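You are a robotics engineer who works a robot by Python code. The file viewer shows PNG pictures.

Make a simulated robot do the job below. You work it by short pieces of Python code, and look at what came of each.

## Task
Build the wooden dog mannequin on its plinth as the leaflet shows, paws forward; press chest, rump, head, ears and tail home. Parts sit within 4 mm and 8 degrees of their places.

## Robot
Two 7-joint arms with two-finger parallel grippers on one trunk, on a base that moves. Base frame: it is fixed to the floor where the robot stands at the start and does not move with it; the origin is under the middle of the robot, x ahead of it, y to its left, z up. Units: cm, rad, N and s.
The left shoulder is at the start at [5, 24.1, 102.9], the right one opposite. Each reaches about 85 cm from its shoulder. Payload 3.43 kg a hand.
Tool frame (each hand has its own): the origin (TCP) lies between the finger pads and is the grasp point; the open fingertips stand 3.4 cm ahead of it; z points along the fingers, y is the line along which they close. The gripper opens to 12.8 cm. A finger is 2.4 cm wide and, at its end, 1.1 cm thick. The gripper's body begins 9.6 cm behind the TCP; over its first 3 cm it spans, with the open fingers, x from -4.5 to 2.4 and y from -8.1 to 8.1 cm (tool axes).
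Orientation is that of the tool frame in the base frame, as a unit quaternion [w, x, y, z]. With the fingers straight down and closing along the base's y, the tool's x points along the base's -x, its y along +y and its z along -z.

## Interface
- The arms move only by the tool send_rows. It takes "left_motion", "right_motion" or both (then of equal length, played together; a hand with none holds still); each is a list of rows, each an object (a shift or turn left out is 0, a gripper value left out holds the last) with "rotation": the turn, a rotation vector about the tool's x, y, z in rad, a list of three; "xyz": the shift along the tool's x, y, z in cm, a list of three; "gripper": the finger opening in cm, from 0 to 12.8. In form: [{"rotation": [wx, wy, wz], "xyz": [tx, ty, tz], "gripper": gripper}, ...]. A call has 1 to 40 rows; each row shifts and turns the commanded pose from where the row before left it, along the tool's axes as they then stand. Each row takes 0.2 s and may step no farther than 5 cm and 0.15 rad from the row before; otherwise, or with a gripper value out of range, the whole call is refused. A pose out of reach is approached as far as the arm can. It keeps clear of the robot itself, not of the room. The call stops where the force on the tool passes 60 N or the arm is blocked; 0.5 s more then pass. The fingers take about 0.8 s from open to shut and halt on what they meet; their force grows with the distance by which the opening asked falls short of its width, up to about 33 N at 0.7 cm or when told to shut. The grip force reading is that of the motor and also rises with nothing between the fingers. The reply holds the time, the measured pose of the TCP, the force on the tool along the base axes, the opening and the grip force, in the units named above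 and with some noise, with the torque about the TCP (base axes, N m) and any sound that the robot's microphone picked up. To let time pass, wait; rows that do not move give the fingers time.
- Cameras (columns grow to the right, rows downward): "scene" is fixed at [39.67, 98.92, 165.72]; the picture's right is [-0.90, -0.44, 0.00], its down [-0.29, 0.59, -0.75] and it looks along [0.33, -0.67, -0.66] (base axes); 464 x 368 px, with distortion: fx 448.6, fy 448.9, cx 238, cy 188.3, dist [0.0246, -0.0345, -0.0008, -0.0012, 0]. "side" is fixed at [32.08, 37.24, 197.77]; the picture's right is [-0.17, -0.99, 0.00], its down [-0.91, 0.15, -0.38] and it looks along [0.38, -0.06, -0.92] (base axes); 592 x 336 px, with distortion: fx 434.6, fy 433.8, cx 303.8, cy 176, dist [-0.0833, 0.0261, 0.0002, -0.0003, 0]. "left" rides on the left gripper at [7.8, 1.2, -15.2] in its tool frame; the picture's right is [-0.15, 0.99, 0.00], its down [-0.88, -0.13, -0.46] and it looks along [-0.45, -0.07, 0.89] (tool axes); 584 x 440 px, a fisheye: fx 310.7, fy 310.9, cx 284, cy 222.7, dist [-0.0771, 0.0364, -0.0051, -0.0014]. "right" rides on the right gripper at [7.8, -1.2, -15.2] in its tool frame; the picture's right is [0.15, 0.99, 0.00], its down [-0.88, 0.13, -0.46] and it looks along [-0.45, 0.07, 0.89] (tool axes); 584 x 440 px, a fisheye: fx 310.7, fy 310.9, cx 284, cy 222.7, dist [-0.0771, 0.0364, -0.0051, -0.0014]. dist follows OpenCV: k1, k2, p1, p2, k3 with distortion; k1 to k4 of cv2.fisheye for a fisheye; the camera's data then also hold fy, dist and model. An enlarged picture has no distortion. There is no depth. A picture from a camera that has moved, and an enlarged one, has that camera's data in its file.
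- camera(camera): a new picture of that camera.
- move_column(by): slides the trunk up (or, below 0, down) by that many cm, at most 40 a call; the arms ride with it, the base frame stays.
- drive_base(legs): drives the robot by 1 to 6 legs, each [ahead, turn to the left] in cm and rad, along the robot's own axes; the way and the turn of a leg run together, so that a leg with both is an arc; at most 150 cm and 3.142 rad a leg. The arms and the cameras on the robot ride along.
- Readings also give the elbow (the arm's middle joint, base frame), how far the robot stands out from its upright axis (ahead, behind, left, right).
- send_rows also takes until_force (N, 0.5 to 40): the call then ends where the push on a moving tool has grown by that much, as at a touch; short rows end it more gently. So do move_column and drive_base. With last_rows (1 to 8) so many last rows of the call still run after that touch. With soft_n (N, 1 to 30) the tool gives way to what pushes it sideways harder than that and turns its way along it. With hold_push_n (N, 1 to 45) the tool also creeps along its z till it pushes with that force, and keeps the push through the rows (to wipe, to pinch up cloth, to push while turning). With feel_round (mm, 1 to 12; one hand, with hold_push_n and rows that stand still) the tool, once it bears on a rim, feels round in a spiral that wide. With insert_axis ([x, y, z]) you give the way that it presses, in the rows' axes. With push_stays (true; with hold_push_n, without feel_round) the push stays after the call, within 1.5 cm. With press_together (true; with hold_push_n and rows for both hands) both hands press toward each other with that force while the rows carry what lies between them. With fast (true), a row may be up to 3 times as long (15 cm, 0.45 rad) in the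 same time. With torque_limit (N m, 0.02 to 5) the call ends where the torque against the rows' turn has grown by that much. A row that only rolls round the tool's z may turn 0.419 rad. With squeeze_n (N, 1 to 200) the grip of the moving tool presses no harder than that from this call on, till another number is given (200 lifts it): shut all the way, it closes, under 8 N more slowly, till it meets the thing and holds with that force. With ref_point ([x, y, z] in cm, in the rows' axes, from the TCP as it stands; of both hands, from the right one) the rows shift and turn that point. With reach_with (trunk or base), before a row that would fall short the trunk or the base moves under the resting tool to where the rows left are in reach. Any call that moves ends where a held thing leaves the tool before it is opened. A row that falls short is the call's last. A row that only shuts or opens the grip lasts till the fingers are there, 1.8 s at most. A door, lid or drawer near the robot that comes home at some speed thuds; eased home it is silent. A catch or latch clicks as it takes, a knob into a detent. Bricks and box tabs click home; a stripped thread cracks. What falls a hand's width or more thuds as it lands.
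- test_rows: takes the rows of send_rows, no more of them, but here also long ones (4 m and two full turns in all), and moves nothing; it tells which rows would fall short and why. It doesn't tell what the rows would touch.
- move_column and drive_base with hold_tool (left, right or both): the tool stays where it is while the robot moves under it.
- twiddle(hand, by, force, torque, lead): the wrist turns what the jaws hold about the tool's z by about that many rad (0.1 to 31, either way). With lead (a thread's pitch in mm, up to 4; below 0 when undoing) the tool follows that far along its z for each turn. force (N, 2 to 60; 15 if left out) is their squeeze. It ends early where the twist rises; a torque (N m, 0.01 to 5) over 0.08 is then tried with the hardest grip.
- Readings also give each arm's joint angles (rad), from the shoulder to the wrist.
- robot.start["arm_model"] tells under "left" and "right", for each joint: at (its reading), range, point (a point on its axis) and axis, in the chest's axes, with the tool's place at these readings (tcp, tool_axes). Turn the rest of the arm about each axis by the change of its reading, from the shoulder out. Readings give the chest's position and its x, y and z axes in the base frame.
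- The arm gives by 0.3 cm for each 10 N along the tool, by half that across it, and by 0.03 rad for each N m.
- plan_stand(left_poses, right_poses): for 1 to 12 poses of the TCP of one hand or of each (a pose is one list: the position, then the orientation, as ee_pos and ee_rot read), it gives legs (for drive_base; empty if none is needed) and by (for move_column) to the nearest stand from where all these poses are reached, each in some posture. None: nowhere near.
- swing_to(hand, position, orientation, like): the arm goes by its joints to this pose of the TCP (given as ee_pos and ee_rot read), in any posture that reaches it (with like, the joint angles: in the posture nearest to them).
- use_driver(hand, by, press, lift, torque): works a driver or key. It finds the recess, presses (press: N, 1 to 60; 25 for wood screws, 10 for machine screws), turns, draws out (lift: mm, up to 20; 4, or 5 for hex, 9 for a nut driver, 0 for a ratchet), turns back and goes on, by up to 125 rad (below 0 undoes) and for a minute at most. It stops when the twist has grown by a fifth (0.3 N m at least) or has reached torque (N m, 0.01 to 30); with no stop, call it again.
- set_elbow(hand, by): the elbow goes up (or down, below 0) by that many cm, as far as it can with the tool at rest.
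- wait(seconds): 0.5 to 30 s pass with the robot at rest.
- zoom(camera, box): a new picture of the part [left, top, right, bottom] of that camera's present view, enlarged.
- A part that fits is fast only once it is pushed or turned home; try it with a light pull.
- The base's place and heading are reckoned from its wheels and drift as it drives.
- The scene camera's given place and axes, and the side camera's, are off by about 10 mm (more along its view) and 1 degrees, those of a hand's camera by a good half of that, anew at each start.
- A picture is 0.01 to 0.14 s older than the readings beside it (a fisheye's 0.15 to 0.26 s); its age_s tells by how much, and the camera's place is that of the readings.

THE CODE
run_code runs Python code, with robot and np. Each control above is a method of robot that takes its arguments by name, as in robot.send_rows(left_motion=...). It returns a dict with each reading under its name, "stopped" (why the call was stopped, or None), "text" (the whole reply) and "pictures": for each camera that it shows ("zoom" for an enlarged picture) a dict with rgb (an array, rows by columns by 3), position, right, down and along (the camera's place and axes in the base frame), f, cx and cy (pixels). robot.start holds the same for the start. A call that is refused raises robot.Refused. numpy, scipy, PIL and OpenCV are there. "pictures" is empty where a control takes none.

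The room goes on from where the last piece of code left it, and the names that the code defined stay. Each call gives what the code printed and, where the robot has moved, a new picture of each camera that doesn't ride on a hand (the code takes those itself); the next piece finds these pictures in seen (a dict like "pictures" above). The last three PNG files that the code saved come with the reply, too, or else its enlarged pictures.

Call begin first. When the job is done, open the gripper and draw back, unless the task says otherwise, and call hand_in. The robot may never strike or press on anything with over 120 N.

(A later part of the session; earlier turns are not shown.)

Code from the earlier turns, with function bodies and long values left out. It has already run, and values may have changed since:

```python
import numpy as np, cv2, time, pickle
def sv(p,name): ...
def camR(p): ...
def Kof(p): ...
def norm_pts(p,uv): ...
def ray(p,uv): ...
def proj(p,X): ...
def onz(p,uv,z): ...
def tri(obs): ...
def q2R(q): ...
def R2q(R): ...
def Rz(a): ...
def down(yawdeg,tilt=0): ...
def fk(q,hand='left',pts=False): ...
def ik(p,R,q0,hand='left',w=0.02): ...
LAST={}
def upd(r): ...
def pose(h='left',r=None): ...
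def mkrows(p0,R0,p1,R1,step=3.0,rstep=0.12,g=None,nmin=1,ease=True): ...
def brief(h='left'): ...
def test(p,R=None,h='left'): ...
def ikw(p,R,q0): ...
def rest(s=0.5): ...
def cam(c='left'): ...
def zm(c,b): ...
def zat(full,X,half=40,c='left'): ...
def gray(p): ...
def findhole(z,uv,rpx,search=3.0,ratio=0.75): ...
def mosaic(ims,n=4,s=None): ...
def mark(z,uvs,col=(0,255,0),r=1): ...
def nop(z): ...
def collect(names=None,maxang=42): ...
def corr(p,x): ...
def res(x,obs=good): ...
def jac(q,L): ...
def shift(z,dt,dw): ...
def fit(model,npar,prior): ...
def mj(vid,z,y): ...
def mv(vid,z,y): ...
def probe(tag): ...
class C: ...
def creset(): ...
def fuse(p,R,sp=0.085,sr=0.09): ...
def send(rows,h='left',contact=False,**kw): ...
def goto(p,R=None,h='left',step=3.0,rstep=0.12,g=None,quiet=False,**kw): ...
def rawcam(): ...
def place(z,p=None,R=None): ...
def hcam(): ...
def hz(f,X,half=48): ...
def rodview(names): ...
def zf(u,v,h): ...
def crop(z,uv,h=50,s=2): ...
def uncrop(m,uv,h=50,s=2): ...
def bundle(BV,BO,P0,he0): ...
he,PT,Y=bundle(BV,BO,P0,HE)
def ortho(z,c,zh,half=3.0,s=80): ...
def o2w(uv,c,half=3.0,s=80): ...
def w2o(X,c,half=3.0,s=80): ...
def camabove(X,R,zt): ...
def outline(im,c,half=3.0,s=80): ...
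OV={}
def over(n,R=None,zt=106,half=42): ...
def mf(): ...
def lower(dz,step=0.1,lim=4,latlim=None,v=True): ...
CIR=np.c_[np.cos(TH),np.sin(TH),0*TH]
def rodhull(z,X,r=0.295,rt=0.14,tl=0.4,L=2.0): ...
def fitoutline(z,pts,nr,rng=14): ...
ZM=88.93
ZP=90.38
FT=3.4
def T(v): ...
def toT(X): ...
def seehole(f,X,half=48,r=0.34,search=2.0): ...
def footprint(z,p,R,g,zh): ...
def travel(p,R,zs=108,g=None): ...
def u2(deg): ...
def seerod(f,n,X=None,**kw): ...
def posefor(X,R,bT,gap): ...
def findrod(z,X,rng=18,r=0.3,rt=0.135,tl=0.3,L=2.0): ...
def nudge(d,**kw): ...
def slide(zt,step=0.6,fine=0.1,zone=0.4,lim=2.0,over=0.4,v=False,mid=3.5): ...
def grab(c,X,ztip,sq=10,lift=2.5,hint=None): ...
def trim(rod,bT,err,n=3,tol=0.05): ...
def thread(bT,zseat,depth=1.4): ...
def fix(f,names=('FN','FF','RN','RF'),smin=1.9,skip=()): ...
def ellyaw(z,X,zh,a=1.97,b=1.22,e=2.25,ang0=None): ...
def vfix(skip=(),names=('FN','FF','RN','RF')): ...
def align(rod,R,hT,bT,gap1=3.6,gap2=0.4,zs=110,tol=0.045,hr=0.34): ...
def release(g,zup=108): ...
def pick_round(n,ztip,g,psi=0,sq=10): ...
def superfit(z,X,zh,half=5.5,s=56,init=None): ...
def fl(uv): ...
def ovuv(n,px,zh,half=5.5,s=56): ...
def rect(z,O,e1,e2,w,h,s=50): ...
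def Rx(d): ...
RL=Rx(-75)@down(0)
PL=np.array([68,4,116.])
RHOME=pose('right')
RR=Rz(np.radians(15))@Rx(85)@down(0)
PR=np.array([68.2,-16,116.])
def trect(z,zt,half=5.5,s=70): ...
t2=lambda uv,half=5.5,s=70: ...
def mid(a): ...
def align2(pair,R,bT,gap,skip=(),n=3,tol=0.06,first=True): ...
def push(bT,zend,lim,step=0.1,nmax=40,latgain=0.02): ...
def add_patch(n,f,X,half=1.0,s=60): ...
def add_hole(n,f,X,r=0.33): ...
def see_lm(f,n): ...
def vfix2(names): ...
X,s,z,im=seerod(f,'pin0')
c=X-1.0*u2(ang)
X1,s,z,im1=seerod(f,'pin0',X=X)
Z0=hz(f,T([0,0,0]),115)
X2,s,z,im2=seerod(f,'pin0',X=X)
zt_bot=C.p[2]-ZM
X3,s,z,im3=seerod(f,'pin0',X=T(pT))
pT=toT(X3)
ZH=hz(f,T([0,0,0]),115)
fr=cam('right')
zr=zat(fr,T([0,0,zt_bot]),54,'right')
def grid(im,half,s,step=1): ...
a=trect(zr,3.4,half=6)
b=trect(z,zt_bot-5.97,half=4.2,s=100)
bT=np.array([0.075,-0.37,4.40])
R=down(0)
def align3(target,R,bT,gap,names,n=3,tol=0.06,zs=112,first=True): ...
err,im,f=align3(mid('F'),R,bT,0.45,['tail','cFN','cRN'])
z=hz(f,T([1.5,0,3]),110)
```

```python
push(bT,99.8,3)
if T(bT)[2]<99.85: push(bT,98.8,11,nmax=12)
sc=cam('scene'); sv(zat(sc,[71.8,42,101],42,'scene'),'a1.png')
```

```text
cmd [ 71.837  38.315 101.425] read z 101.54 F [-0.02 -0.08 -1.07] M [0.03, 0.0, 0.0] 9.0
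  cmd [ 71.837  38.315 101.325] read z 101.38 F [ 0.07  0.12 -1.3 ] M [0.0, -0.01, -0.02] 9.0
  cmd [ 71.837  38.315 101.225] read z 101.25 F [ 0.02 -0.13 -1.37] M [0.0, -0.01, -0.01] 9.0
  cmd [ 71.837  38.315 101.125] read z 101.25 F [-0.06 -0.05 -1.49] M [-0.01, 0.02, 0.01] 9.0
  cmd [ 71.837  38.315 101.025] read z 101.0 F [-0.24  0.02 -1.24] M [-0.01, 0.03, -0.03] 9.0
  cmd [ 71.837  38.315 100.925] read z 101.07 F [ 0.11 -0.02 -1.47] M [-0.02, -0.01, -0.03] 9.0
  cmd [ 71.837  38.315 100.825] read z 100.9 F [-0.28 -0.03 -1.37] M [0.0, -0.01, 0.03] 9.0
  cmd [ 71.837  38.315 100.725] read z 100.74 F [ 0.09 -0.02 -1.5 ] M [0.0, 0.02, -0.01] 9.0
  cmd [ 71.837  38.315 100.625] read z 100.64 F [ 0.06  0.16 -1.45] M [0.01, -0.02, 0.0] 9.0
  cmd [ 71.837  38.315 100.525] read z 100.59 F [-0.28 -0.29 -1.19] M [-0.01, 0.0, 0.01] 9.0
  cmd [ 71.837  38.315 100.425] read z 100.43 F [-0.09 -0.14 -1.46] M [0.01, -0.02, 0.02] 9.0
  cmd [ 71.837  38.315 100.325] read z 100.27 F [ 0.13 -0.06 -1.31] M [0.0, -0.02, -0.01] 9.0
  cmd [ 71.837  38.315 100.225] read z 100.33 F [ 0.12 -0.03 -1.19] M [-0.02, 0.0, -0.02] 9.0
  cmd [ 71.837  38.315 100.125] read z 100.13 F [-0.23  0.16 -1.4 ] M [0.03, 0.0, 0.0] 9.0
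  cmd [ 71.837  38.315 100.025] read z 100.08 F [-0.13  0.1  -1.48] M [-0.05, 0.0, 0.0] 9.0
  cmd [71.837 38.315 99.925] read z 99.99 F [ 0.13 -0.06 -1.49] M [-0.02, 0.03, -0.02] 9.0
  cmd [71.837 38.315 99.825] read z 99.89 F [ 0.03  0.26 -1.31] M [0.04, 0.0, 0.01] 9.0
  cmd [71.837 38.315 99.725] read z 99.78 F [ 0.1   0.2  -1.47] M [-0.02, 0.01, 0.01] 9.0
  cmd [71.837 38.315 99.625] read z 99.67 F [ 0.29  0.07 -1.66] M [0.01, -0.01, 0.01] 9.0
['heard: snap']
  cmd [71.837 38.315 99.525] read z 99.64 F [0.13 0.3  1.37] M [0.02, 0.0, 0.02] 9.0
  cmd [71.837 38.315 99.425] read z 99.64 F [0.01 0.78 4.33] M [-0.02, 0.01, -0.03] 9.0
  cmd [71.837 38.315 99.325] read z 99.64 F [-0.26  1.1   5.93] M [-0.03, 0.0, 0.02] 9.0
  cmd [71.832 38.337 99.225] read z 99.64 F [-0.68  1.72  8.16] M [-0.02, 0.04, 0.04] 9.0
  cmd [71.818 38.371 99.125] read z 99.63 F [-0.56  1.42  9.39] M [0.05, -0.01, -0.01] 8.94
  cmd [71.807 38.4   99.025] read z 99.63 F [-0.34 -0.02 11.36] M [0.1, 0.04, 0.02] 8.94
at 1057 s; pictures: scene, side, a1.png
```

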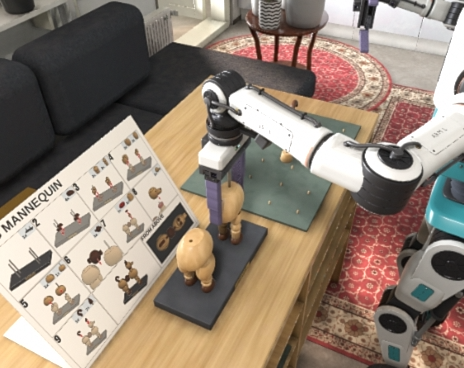

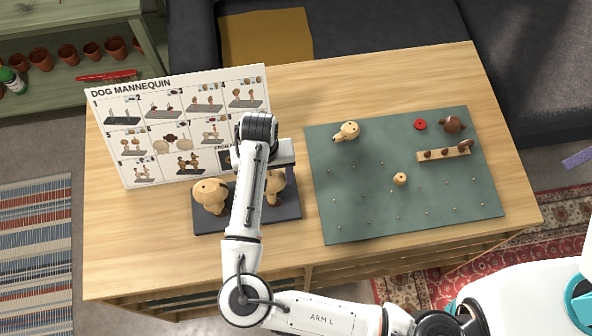

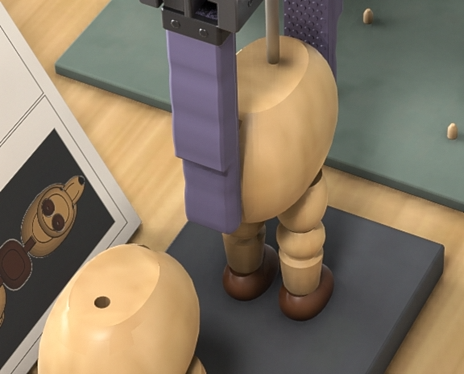

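```python
def pulltest(bT,lim,zmax,n=12):
    lat=np.zeros(3)
    for i in range(n):
        nudge(lat+[0,0,0.1]); F=mf(); print(T(bT)[2].round(2),round(LAST['left_ee_pos'][2]-bT[2],2),F)
        lat=np.r_[np.clip(F[:2]*0.015,-0.04,0.04),0]*(np.hypot(F[0],F[1])>0.8)
        if F[2]<-lim or T(bT)[2]>zmax: break
pulltest(bT,3.3,100.0)
nudge([0,0,-0.15]); print(mf())
send([{'gripper':10.3}]+[{}]*3,contact=True); print(mf())
goto(C.p+[0,0,2],step=0.7,quiet=True); goto([C.p[0],C.p[1],117],quiet=True)
R=down(0,8); pz=camabove([71.9,45.6],R,117); print(test(pz,R))
goto(pz,R,quiet=True,g=12.8); p,Rr,im,f=vfix2(['tail','cFN','cRN'])
ZO=hz(f,[71.9,45.6,103],100); sv(grid(ortho(ZO,[71.9,45.6],104,half=9,s=56),9,56,3),'a0.png')
sc=cam('scene'); sv(zat(sc,[71.8,45,100],55,'scene'),'a1.png')
```

```text
99.12 99.63 [-0.2  -0.35  9.3 ]
99.22 99.63 [-0.05 -0.78  7.45]
99.32 99.63 [ 0.26 -0.97  5.7 ]
99.42 99.63 [ 0.68 -1.4   3.45]
99.52 99.63 [ 0.79 -1.9   1.69]
99.62 99.63 [ 0.59 -1.62 -0.03]
99.72 99.63 [-0.1  -1.19 -2.91]
99.82 99.63 [-0.87 -1.5  -5.68]
[-1.24 -1.06 -3.44]
[-0.33 -0.08 -0.72]
every row is in reach
fix ['tail', 'cFN', 'cRN'] dp [0.049 0.013 0.142] dw [ 0.021 -0.014  0.079] res [-0.1 -0.  -0.2  0.2  0.4 -0.1]
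at 1071 s; pictures: scene, side, a0.png, a1.png
```

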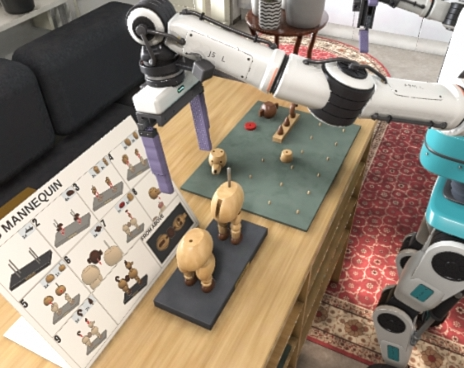

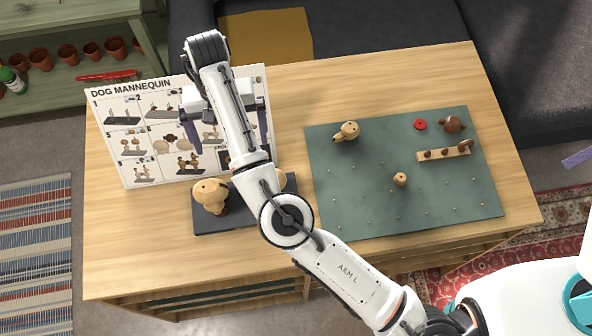

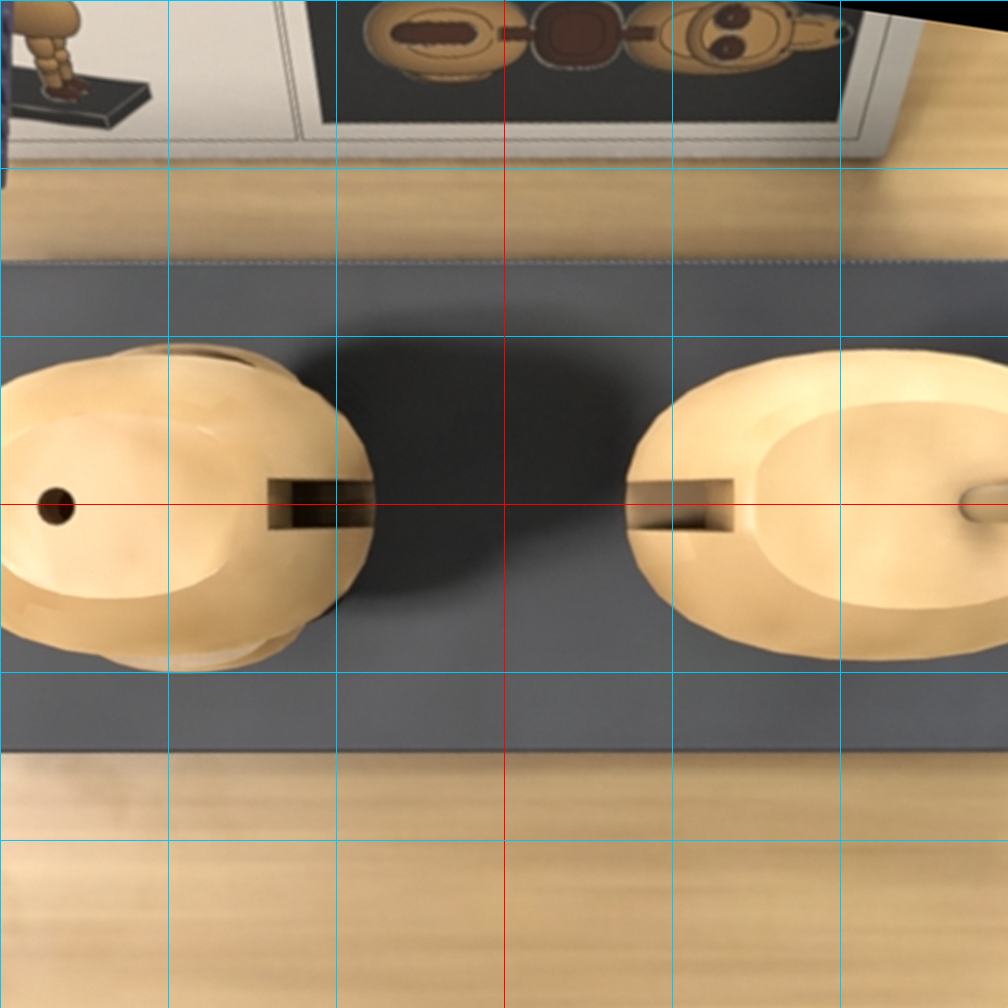

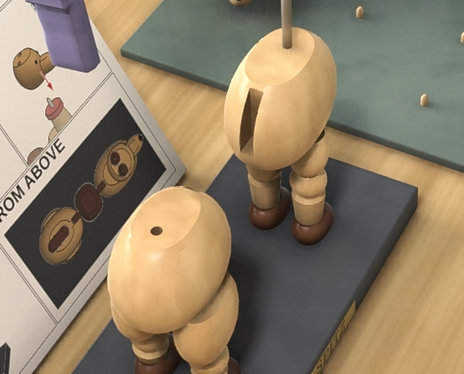

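```python
goto([76,20,117],down(0),quiet=True)
R=down(-20,-35); p=[76,-9,106]; print(test([74,0,112],R))
goto([74,0,112],R,quiet=True); print(test(p,R)); goto(p,R); rest(); f=hcam(); print(f['position'])
SW=[f,hz(f,[85,-15,91.5],48),hz(f,[77,-8,92],60),hz(f,[77,-16,93],50),hz(f,[86.7,-6,89.5],40)]
sv(mosaic([a['rgb'][::-1,::-1] for a in SW[1:]],2),'a1.png')
```

```text
every row is in reach
every row is in reach
t=1077.9 left p=[ 75.92  -8.92 105.99] w=[ -6.09 -34.88 -19.55] F=[-0.8, 0.8, -0.1] M=[0.05, 0.03, 0.01] op=12.77 gf=0.0 stop=None
[ 62.658  -3.363 113.748]
at 1078 s; pictures: scene, side, a1.png
```

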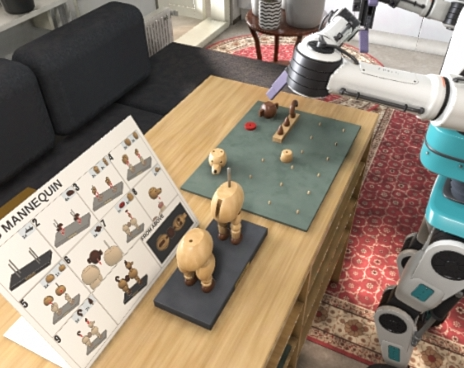

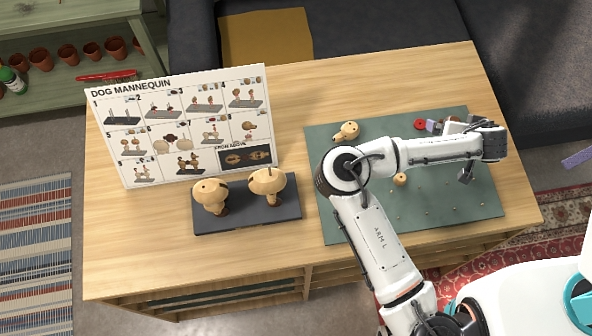

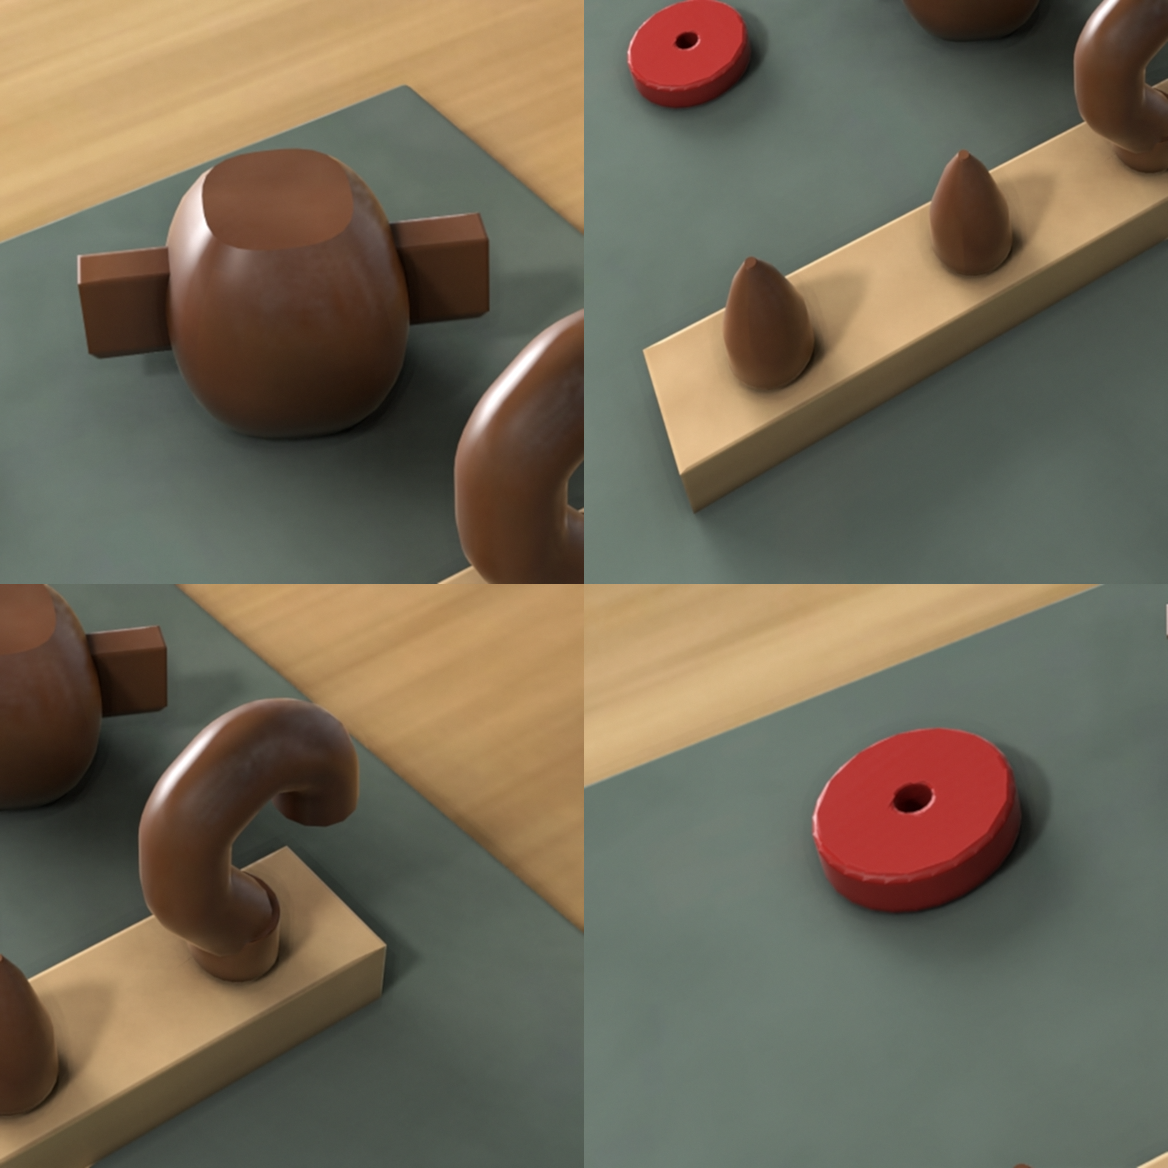

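```python
goto([74,-5,112],down(0),quiet=True)
goto(RHOME[0]+[-4,-3,2],RHOME[1],'right')
zw=OV['waist'][1]; TC=[]
for a,b in [((741,802),(78,256)),((723,842),(80,284)),((1120,970),(479,213)),((1103,1011),(487,237))]:
    X,e=tri([(zw,ovuv('waist',np.array(a)-616,93.2)),(SW[1],fl(b))]); print(X,e); TC.append(X)
TC=np.array(TC); WC=TC.mean(0); ax=(TC[0]+TC[1]-TC[2]-TC[3])/2; print('centre',WC,'len',np.linalg.norm(ax),'ang',np.degrees(np.arctan2(ax[1],ax[0])),'w',np.linalg.norm(TC[0]-TC[1]),np.linalg.norm(TC[2]-TC[3]))
for k,b in ((1,(90,354)),(3,(489,312))):
    o,d=ray(SW[1],fl(b)); t=np.linalg.norm(TC[k][:2]-o[:2])/np.linalg.norm(d[:2]); print('bottom',o+d*t)
print('top',tri([(zw,ovuv('waist',np.array((922,907))-616,93.2)),(SW[1],fl((278,197)))]))
PT['ear1']=np.array([77.1,-5.6,93.3]); PT['ear2']=np.array([77.0,-10.6,93.3]); PT['tailp']=np.array([77,-16.5,94]); PT['collar']=np.array([87.0,-6,89.75])
ims=[]
for n,R,zh in [('ear1',down(-90),91.2),('ear2',down(-90),91.2),('tailp',down(-90),94),('collar',down(-170),89.75)]:
    z=over(n,R,108,half=45)
    if z is not None: ims.append(grid(ortho(z,PT[n],zh,half=3.5,s=80),3.5,80,3))
sv(mosaic(ims,2),'a0.png')
```

```text
t=1083.6 right p=[ 48.06 -44.79 112.67] w=[ -0.23  -0.23 -14.59] F=[0.2, 0.7, 0.0] M=[-0.02, 0.01, -0.03] op=12.78 gf=0.0 stop=None
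[ 86.938 -11.645  92.121] [0.018 0.018]
[ 86.192 -11.328  92.136] [0.033 0.033]
[ 83.818 -18.671  92.099] [0.046 0.046]
[ 83.075 -18.331  92.2  ] [0.028 0.028]
centre [ 85.006 -14.994  92.139] len 7.6763279035156415 ang 66.03199935015041 w 0.8105995837791758 0.8238818115260064
bottom [ 86.186 -11.346  90.371]
bottom [ 83.041 -18.376  90.355]
top (array([ 84.977, -15.003,  93.364]), array([0.033, 0.033]))
tailp left hand would fall short: row 2 (row 2: the arm would meet the robot's body; short by 2.1 cm and 0.0 rad; no clear posture reaches the last pose from here; it does with the base 10.0 cm ahead and 0.0 to the left; it does with the tool turned by [0.0, -0.262, 0.0] rad about the base axes; with reach_with the robot looks for a place from which the rows are in reach)
at 1093 s; pictures: scene, side, a0.png
```

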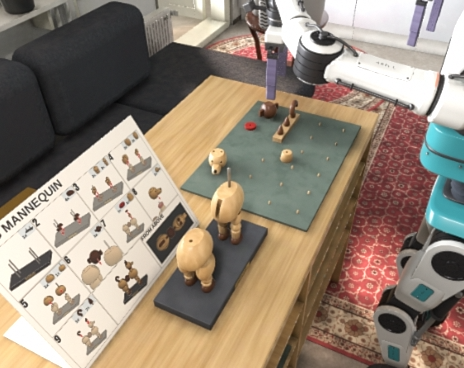

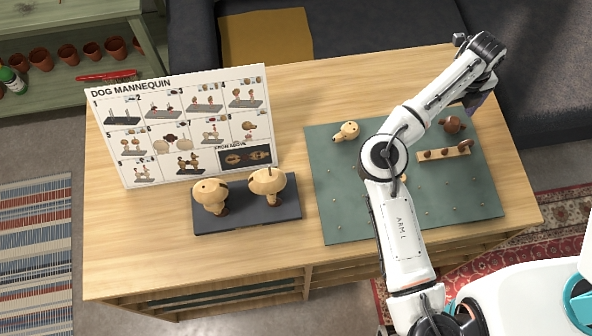

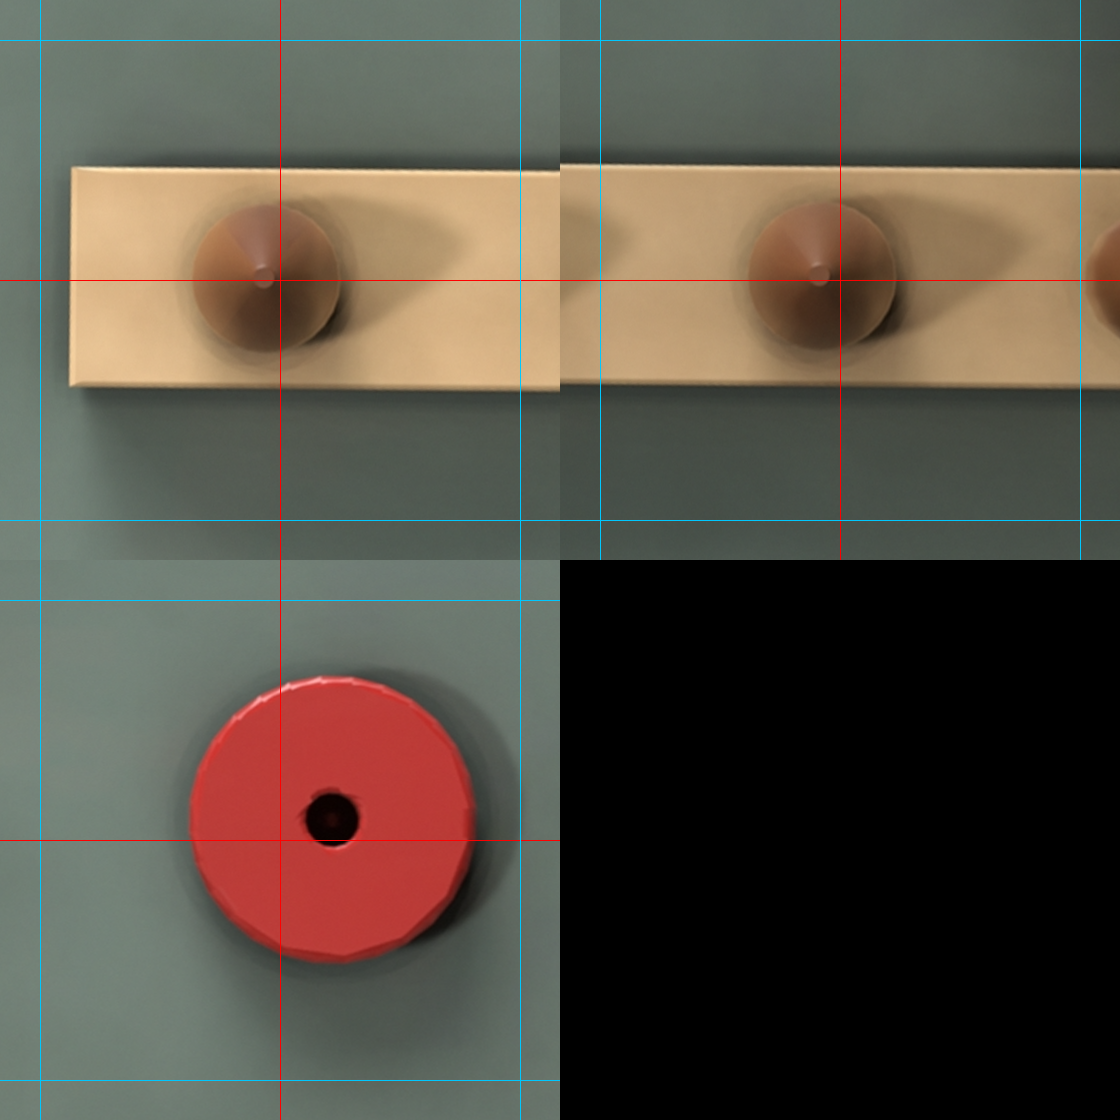

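```python
goto([75,10,117],down(-90),quiet=True,g=8); goto([71.9,45.7,117],quiet=True); goto([71.9,45.7,111],quiet=True); goto([71.9,45.7,108.8],step=0.8,quiet=True)
p,Rr,im,f=vfix2(['tail','cRN','cFN'])
i1=add_patch('cRF',f,[78.05,59.35,ZP]); i2=add_patch('cRN2',f,[65.5,59.3,ZP])
za=hz(f,[71.9,49,104],45); zb=hz(f,[71.9,42,104.5],45)
a=grid(ortho(za,[71.9,49.7],104.45,half=2,s=120),2,120,2); b=grid(ortho(zb,[71.9,41.7],105.3,half=2,s=120),2,120,2)
sv(mosaic([a,b,mosaic([im,mosaic([i1,i2])],1),f],2),'a0.png')
```

```text
cFN no match 0.90877575
fix ['tail', 'cRN'] dp [-0.013  0.027  0.022] dw [-0.049  0.077  0.309] res [ 0.1 -0.1 -0.5  0.6]
at 1102 s; pictures: scene, side, a0.png
```

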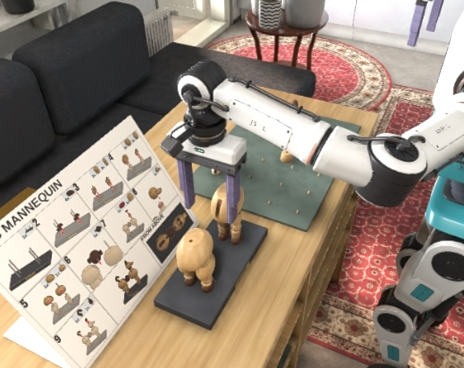

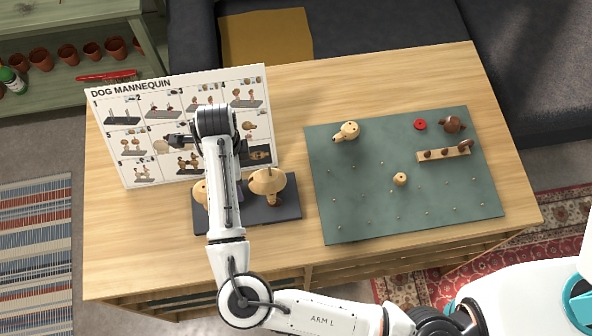

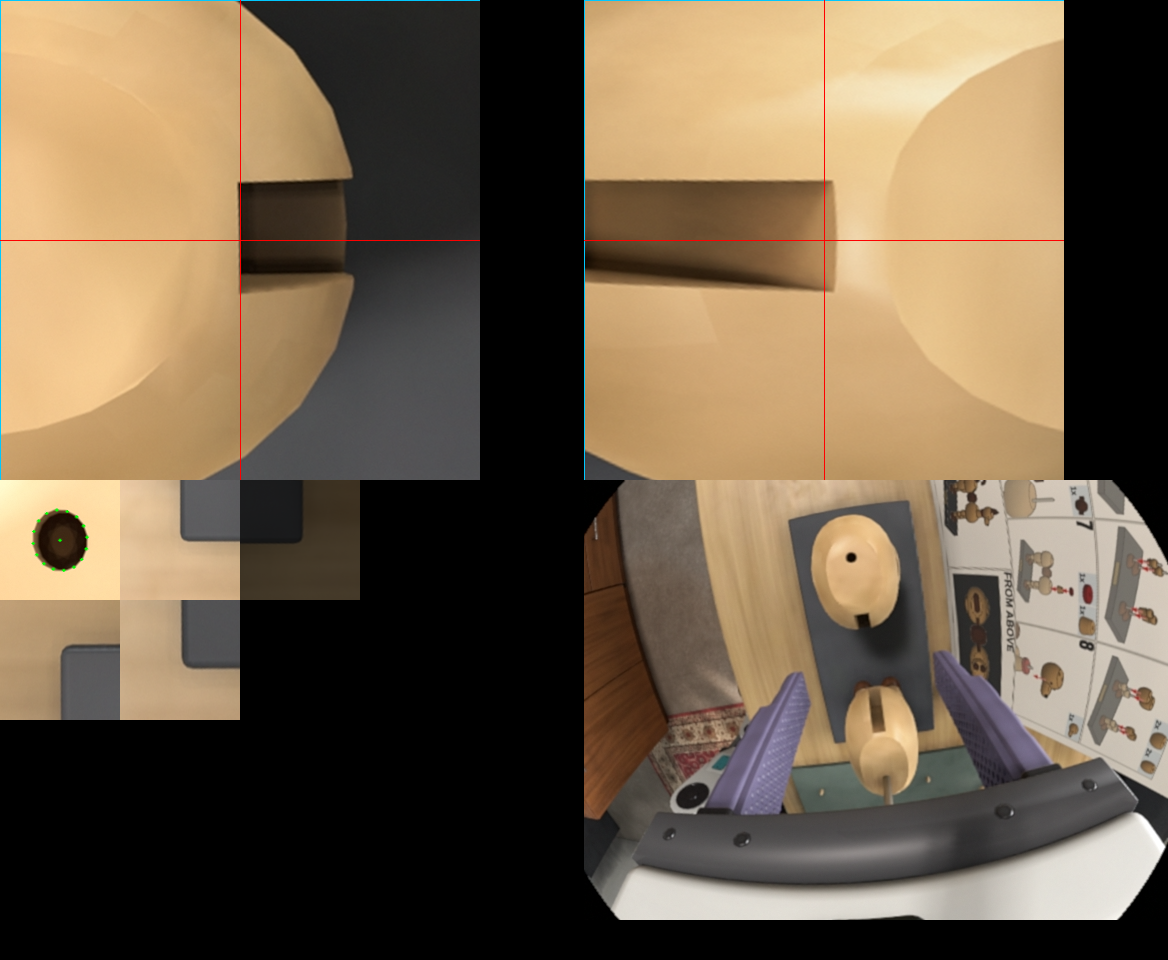

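```python
SLOT=np.array([71.923,45.68,105.3])
ang=66.0; R=down(ang-180); g=5.7; c=np.array([84.99,-15.0])
goto([71.9,45.7,117],quiet=True); goto([78,10,115],down(-100),quiet=True); print(test([c[0],c[1],108],R))
travel([c[0],c[1],99],R,g=g,zs=108); brief()
f=hcam(); z=hz(f,[c[0],c[1],92],90)
a=grid(trect(z,C.p[2]-92.12,half=5,s=60),5,60); sv(mosaic([a,mark(z,footprint(z,np.r_[c,0],R,g,ZM+1.0))]),'a1.png')
```

```text
left hand would fall short: row 7, 8 (row 7: the arm is stretched; short by 0.8 cm and 0.0 rad; no clear posture reaches the last pose from here; it does with the base 10.0 cm ahead and 0.0 to the left; it does with the tool turned by [-0.105, -0.244, 0.0] rad about the base axes; with reach_with the robot looks for a place from which the rows are in reach)
["left hand out of reach, approached as far as the arm can: row 10 (row 10: the arm would meet the robot's body; short by 1.2 cm and 0.017 rad)"]
["left hand out of reach, approached as far as the arm can: row 2 (row 2: the arm would meet the robot's body; short by 2.0 cm and 0.0 rad)"]
t=1110.9 left p=[ 84.51 -13.1  107.83] w=[   0.14   -0.   -112.68] F=[0.7, -0.3, -0.1] M=[-0.01, 0.0, 0.01] op=5.68 gf=0.1 stop=None
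at 1111 s; pictures: scene, side, a1.png
```

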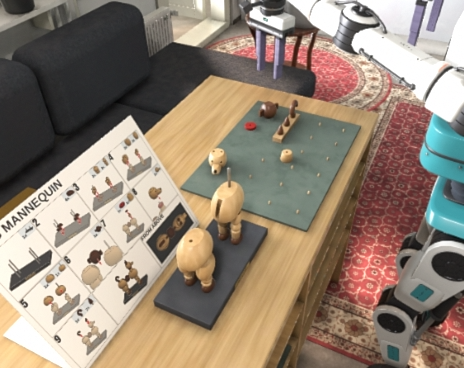

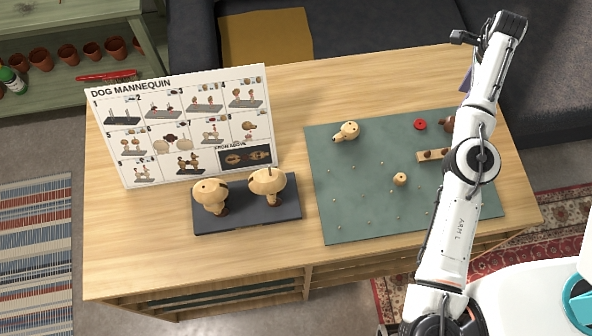

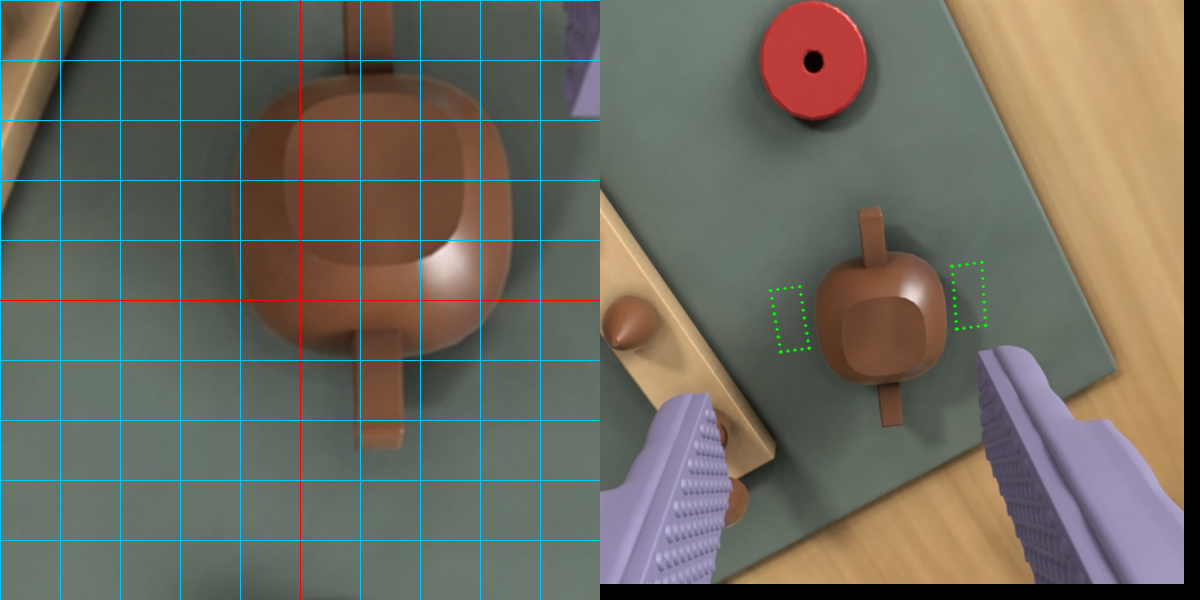

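```python
goto([78,0,110],down(-105),quiet=True)
r=upd(robot.drive_base(legs=[[0,-0.14]])); print(r['robot x, y, heading'],r['stopped']); rest(); creset(); brief()
for zz in (104,99,93.3): print(test([c[0],c[1],zz],R))
print(test([77,-16.5,108],down(-90)))
```

```text
[24.6, -7.77, -0.216] None
t=1114.6 left p=[ 78.75  -7.69 109.98] w=[  -0.     -0.   -113.51] F=[-0.3, 0.6, 0.8] M=[0.01, -0.03, -0.01] op=5.68 gf=0.0 stop=None
every row is in reach
every row is in reach
every row is in reach
every row is in reach
at 1115 s; pictures: scene, side
```

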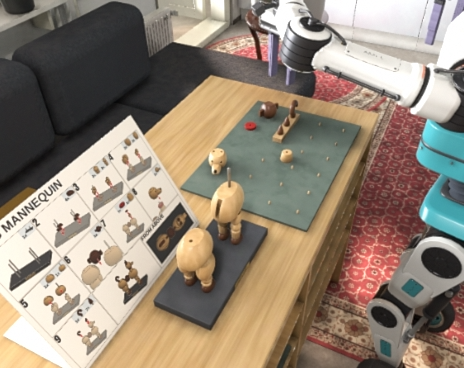

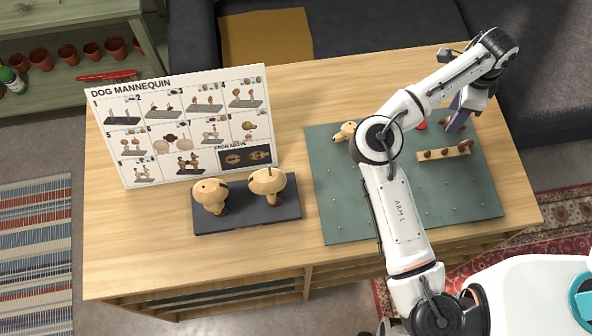

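```python
goto([77,-12,108],down(-90),quiet=True)
z=over('tailp',down(-90),106,half=50); ims=[]
if z is not None: ims.append(grid(ortho(z,PT['tailp'],94,half=4,s=75),4,75,1))
travel([c[0],c[1],98.5],R,g=g,zs=104); brief()
f=hcam(); z=hz(f,[c[0],c[1],92],90)
ims.append(grid(trect(z,C.p[2]-92.12,half=5,s=60),5,60)); ims.append(mark(z,footprint(z,np.r_[c,0],R,g,ZM+1.0))); sv(mosaic(ims),'a1.png')
```

```text
t=1122.0 left p=[ 85.   -14.93  98.46] w=[   0.14   -0.14 -113.83] F=[-0.3, 0.1, 0.0] M=[-0.04, -0.04, 0.01] op=5.68 gf=0.1 stop=None
at 1122 s; pictures: scene, side, a1.png
```

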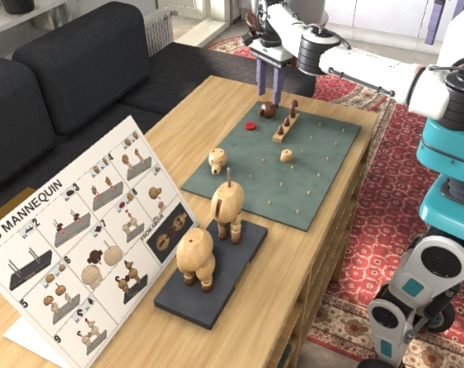

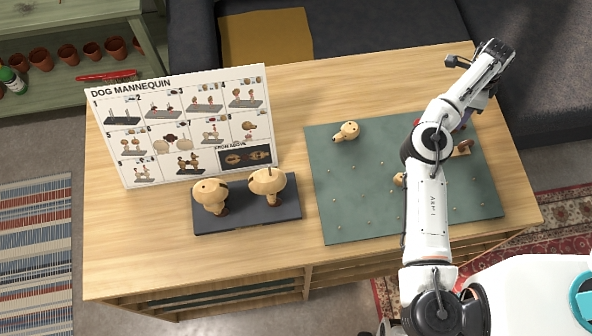

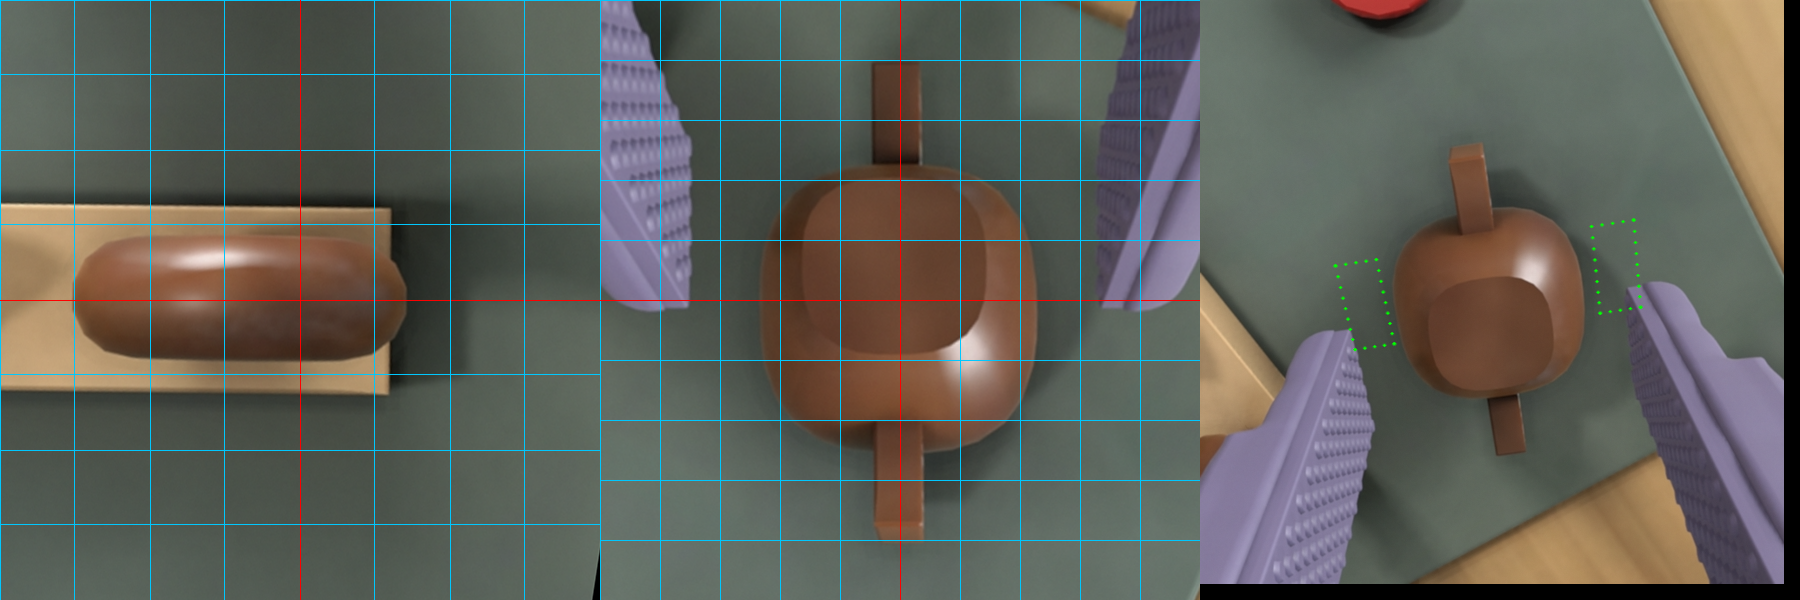

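```python
c2=T([-0.1,-0.04,0]); goto([c2[0],c2[1],ZM+1.0+FT],step=1.2,quiet=True); rest(); print(mf(),C.p)
ztab=C.p[2]-92.12
send([{'gripper':0.0}],squeeze_n=15); rest(0.8); print('grip',LAST['left_opening'],LAST['left_gripper_force'],mf())
goto(C.p+[0,0,2.5],step=0.5,quiet=True); rest(); print(mf())
def tabs():
    f=hcam(); out=[]
    for sx in (-3.4,3.4):
        z=hz(f,T([sx,0,ztab]),40); n=360; a=(np.arange(n)+0.5)/150-1.2; Yt,Xt=np.meshgrid(a,a+sx)
        uv=proj(z,np.stack([Xt,Yt,np.full_like(Xt,ztab)],-1).reshape(-1,3)@C.R.T+C.p).reshape(n,n,2).astype(np.float32)
        im=cv2.remap(z['rgb'],uv[...,0],uv[...,1],cv2.INTER_CUBIC); im=np.clip((im/255.)**0.7*255,0,255).astype(np.uint8)
        for y in(-0.4,0.4): 
            for x in np.arange(-3.84,3.85,0.24): cv2.circle(im,(int(round((y+1.2)*150-.5)),int(round((x-sx+1.2)*150-.5))),1,(0,255,0),-1)
        out.append(im)
    return mosaic(out,1),hz(f,T([0,0,1]),100)
a,z=tabs(); sv(mosaic([a,z]),'a0.png')
```

```text
[-0.11  0.16  0.29] [ 84.926 -15.04   93.313]
grip 4.67 13.1 [ 0.29 -0.06 -0.08]
[-0.25 -0.15 -0.7 ]
at 1129 s; pictures: scene, side, a0.png
```

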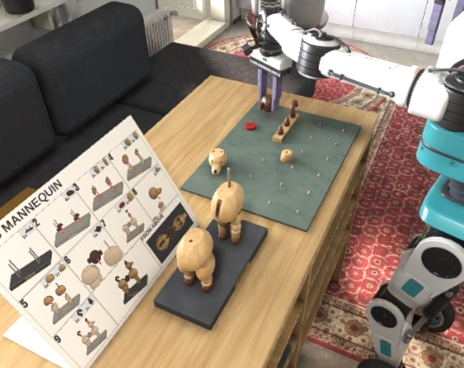

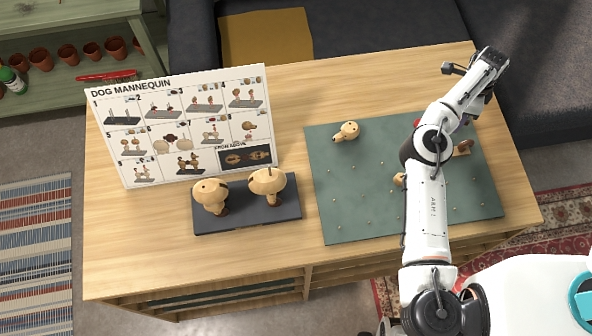

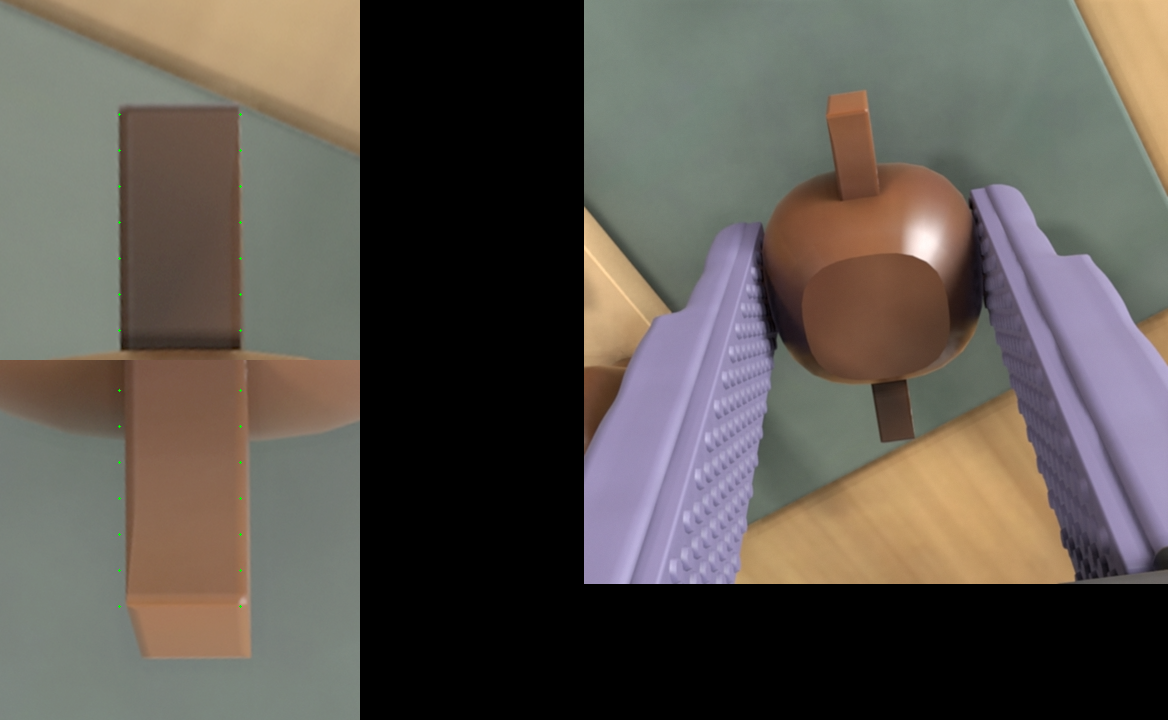

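```python
bT=np.array([-0.04,0.022,ztab+1.8]); R=down(-89.55)
goto([C.p[0],C.p[1],103],quiet=True); goto([77,5,115],down(-95),quiet=True)
t=test([71.9,45.7,117],R); print(t)
if t.startswith('every'):
    goto([74,28,117],quiet=True)
    err,im,f=align3(SLOT,R,bT,0.5,['tail','cRN2','cRF'],zs=117,tol=0.04)
    z=hz(f,T([0,0,2]),100); sv(mosaic([im,z]),'a0.png'); print(LAST['left_joint angles'])
```

```text
every row is in reach
fix ['tail', 'cRN2', 'cRF'] dp [-0.05   0.007  0.018] dw [-0.067  0.081  0.107] res [ 0.1 -0.2 -0.5  0.4  0.1  0.2]
err [ 0.093 -0.02  -0.509] tool yaw -89.49
fix ['tail', 'cRN2', 'cRF'] dp [ 0.023 -0.022  0.003] dw [-0.07   0.072  0.118] res [ 0.1 -0.2 -0.5  0.4  0.   0.2]
err [-0.046  0.023 -0.494] tool yaw -89.48
fix ['tail', 'cRN2', 'cRF'] dp [ 0.054 -0.034  0.002] dw [-0.074  0.074  0.117] res [ 0.2 -0.2 -0.6  0.4  0.   0.2]
err [-0.045  0.019 -0.493] tool yaw -89.48
[2.69, 1.571, -2.365, 1.391, 1.51, -1.892, -1.536]
at 1144 s; pictures: scene, side, a0.png
```

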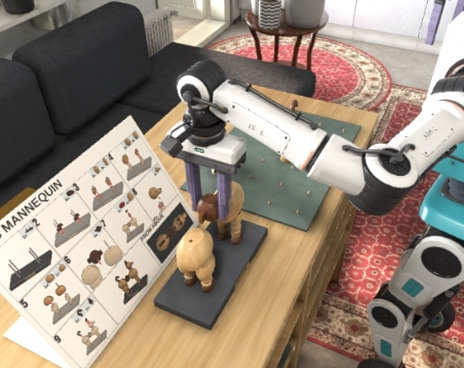

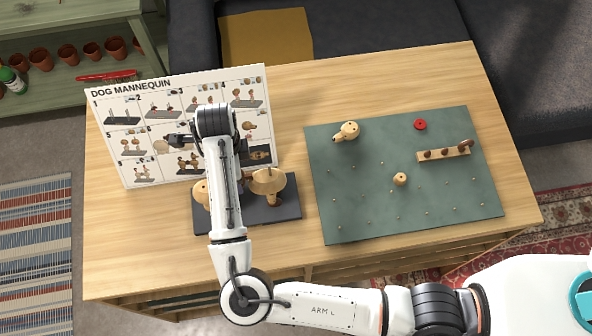

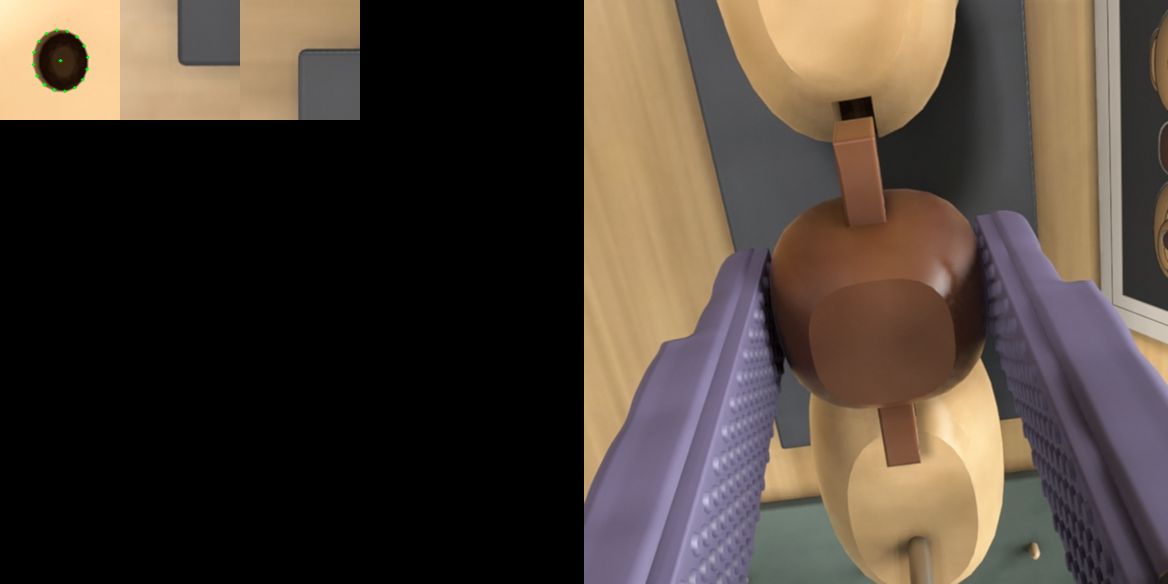

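```python
nudge([-0.025,0.01,0])
push(bT,104.0,1.2,step=0.12)
p,Rr,im,f=vfix2(['tail','cRN2','cRF']); print(SLOT-(p+Rr@bT))
sv(mosaic([hz(f,T([3.5,0,2]),45),hz(f,T([-3.5,0,2]),45)]),'a0.png')
```

```text
cmd [ 71.892  45.709 105.671] read z 105.76 F [ 0.08 -0.06 -0.78] M [0.0, -0.01, -0.01] 4.67
  cmd [ 71.892  45.709 105.551] read z 105.57 F [ 0.49  0.05 -0.54] M [-0.03, 0.01, 0.0] 4.67
  cmd [ 71.892  45.709 105.431] read z 105.44 F [ 0.03 -0.28 -0.72] M [0.03, -0.03, -0.02] 4.67
  cmd [ 71.892  45.709 105.311] read z 105.3 F [-0.09  0.15 -0.88] M [-0.02, -0.04, -0.03] 4.67
  cmd [ 71.892  45.709 105.191] read z 105.22 F [-0.18 -0.12 -0.83] M [0.01, 0.0, -0.02] 4.67
  cmd [ 71.892  45.709 105.071] read z 105.14 F [-0.04  0.14 -0.38] M [0.02, 0.0, -0.01] 4.67
  cmd [ 71.892  45.709 104.951] read z 104.97 F [-0.07 -0.13 -0.45] M [0.0, -0.04, 0.0] 4.67
  cmd [ 71.892  45.709 104.831] read z 104.83 F [-0.07  0.08 -0.83] M [-0.01, -0.01, 0.0] 4.67
  cmd [ 71.892  45.709 104.711] read z 104.69 F [ 0.44  0.19 -0.53] M [-0.01, 0.03, 0.0] 4.67
  cmd [ 71.892  45.709 104.591] read z 104.6 F [ 0.18 -0.13 -0.87] M [0.02, -0.05, 0.0] 4.67
  cmd [ 71.892  45.709 104.471] read z 104.57 F [-0.08  0.26 -0.29] M [0.01, -0.02, -0.03] 4.67
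  cmd [ 71.892  45.709 104.351] read z 104.3 F [ 0.13 -0.13 -0.28] M [0.03, -0.02, -0.02] 4.67
  cmd [ 71.892  45.709 104.231] read z 104.29 F [-0.03 -0.07 -0.92] M [0.02, -0.01, 0.0] 4.67
  cmd [ 71.892  45.709 104.111] read z 104.15 F [ 0.   -0.17 -0.81] M [0.01, 0.01, 0.02] 4.67
  cmd [ 71.892  45.709 103.991] read z 103.92 F [-0.01 -0.33 -0.45] M [0.0, -0.01, 0.01] 4.67
fix ['tail', 'cRN2', 'cRF'] dp [ 0.043 -0.013  0.047] dw [-0.07   0.081  0.097] res [ 0.1 -0.2 -0.7  0.3  0.1  0.2]
[-0.008 -0.012  1.262]
at 1162 s; pictures: scene, side, a0.png
```

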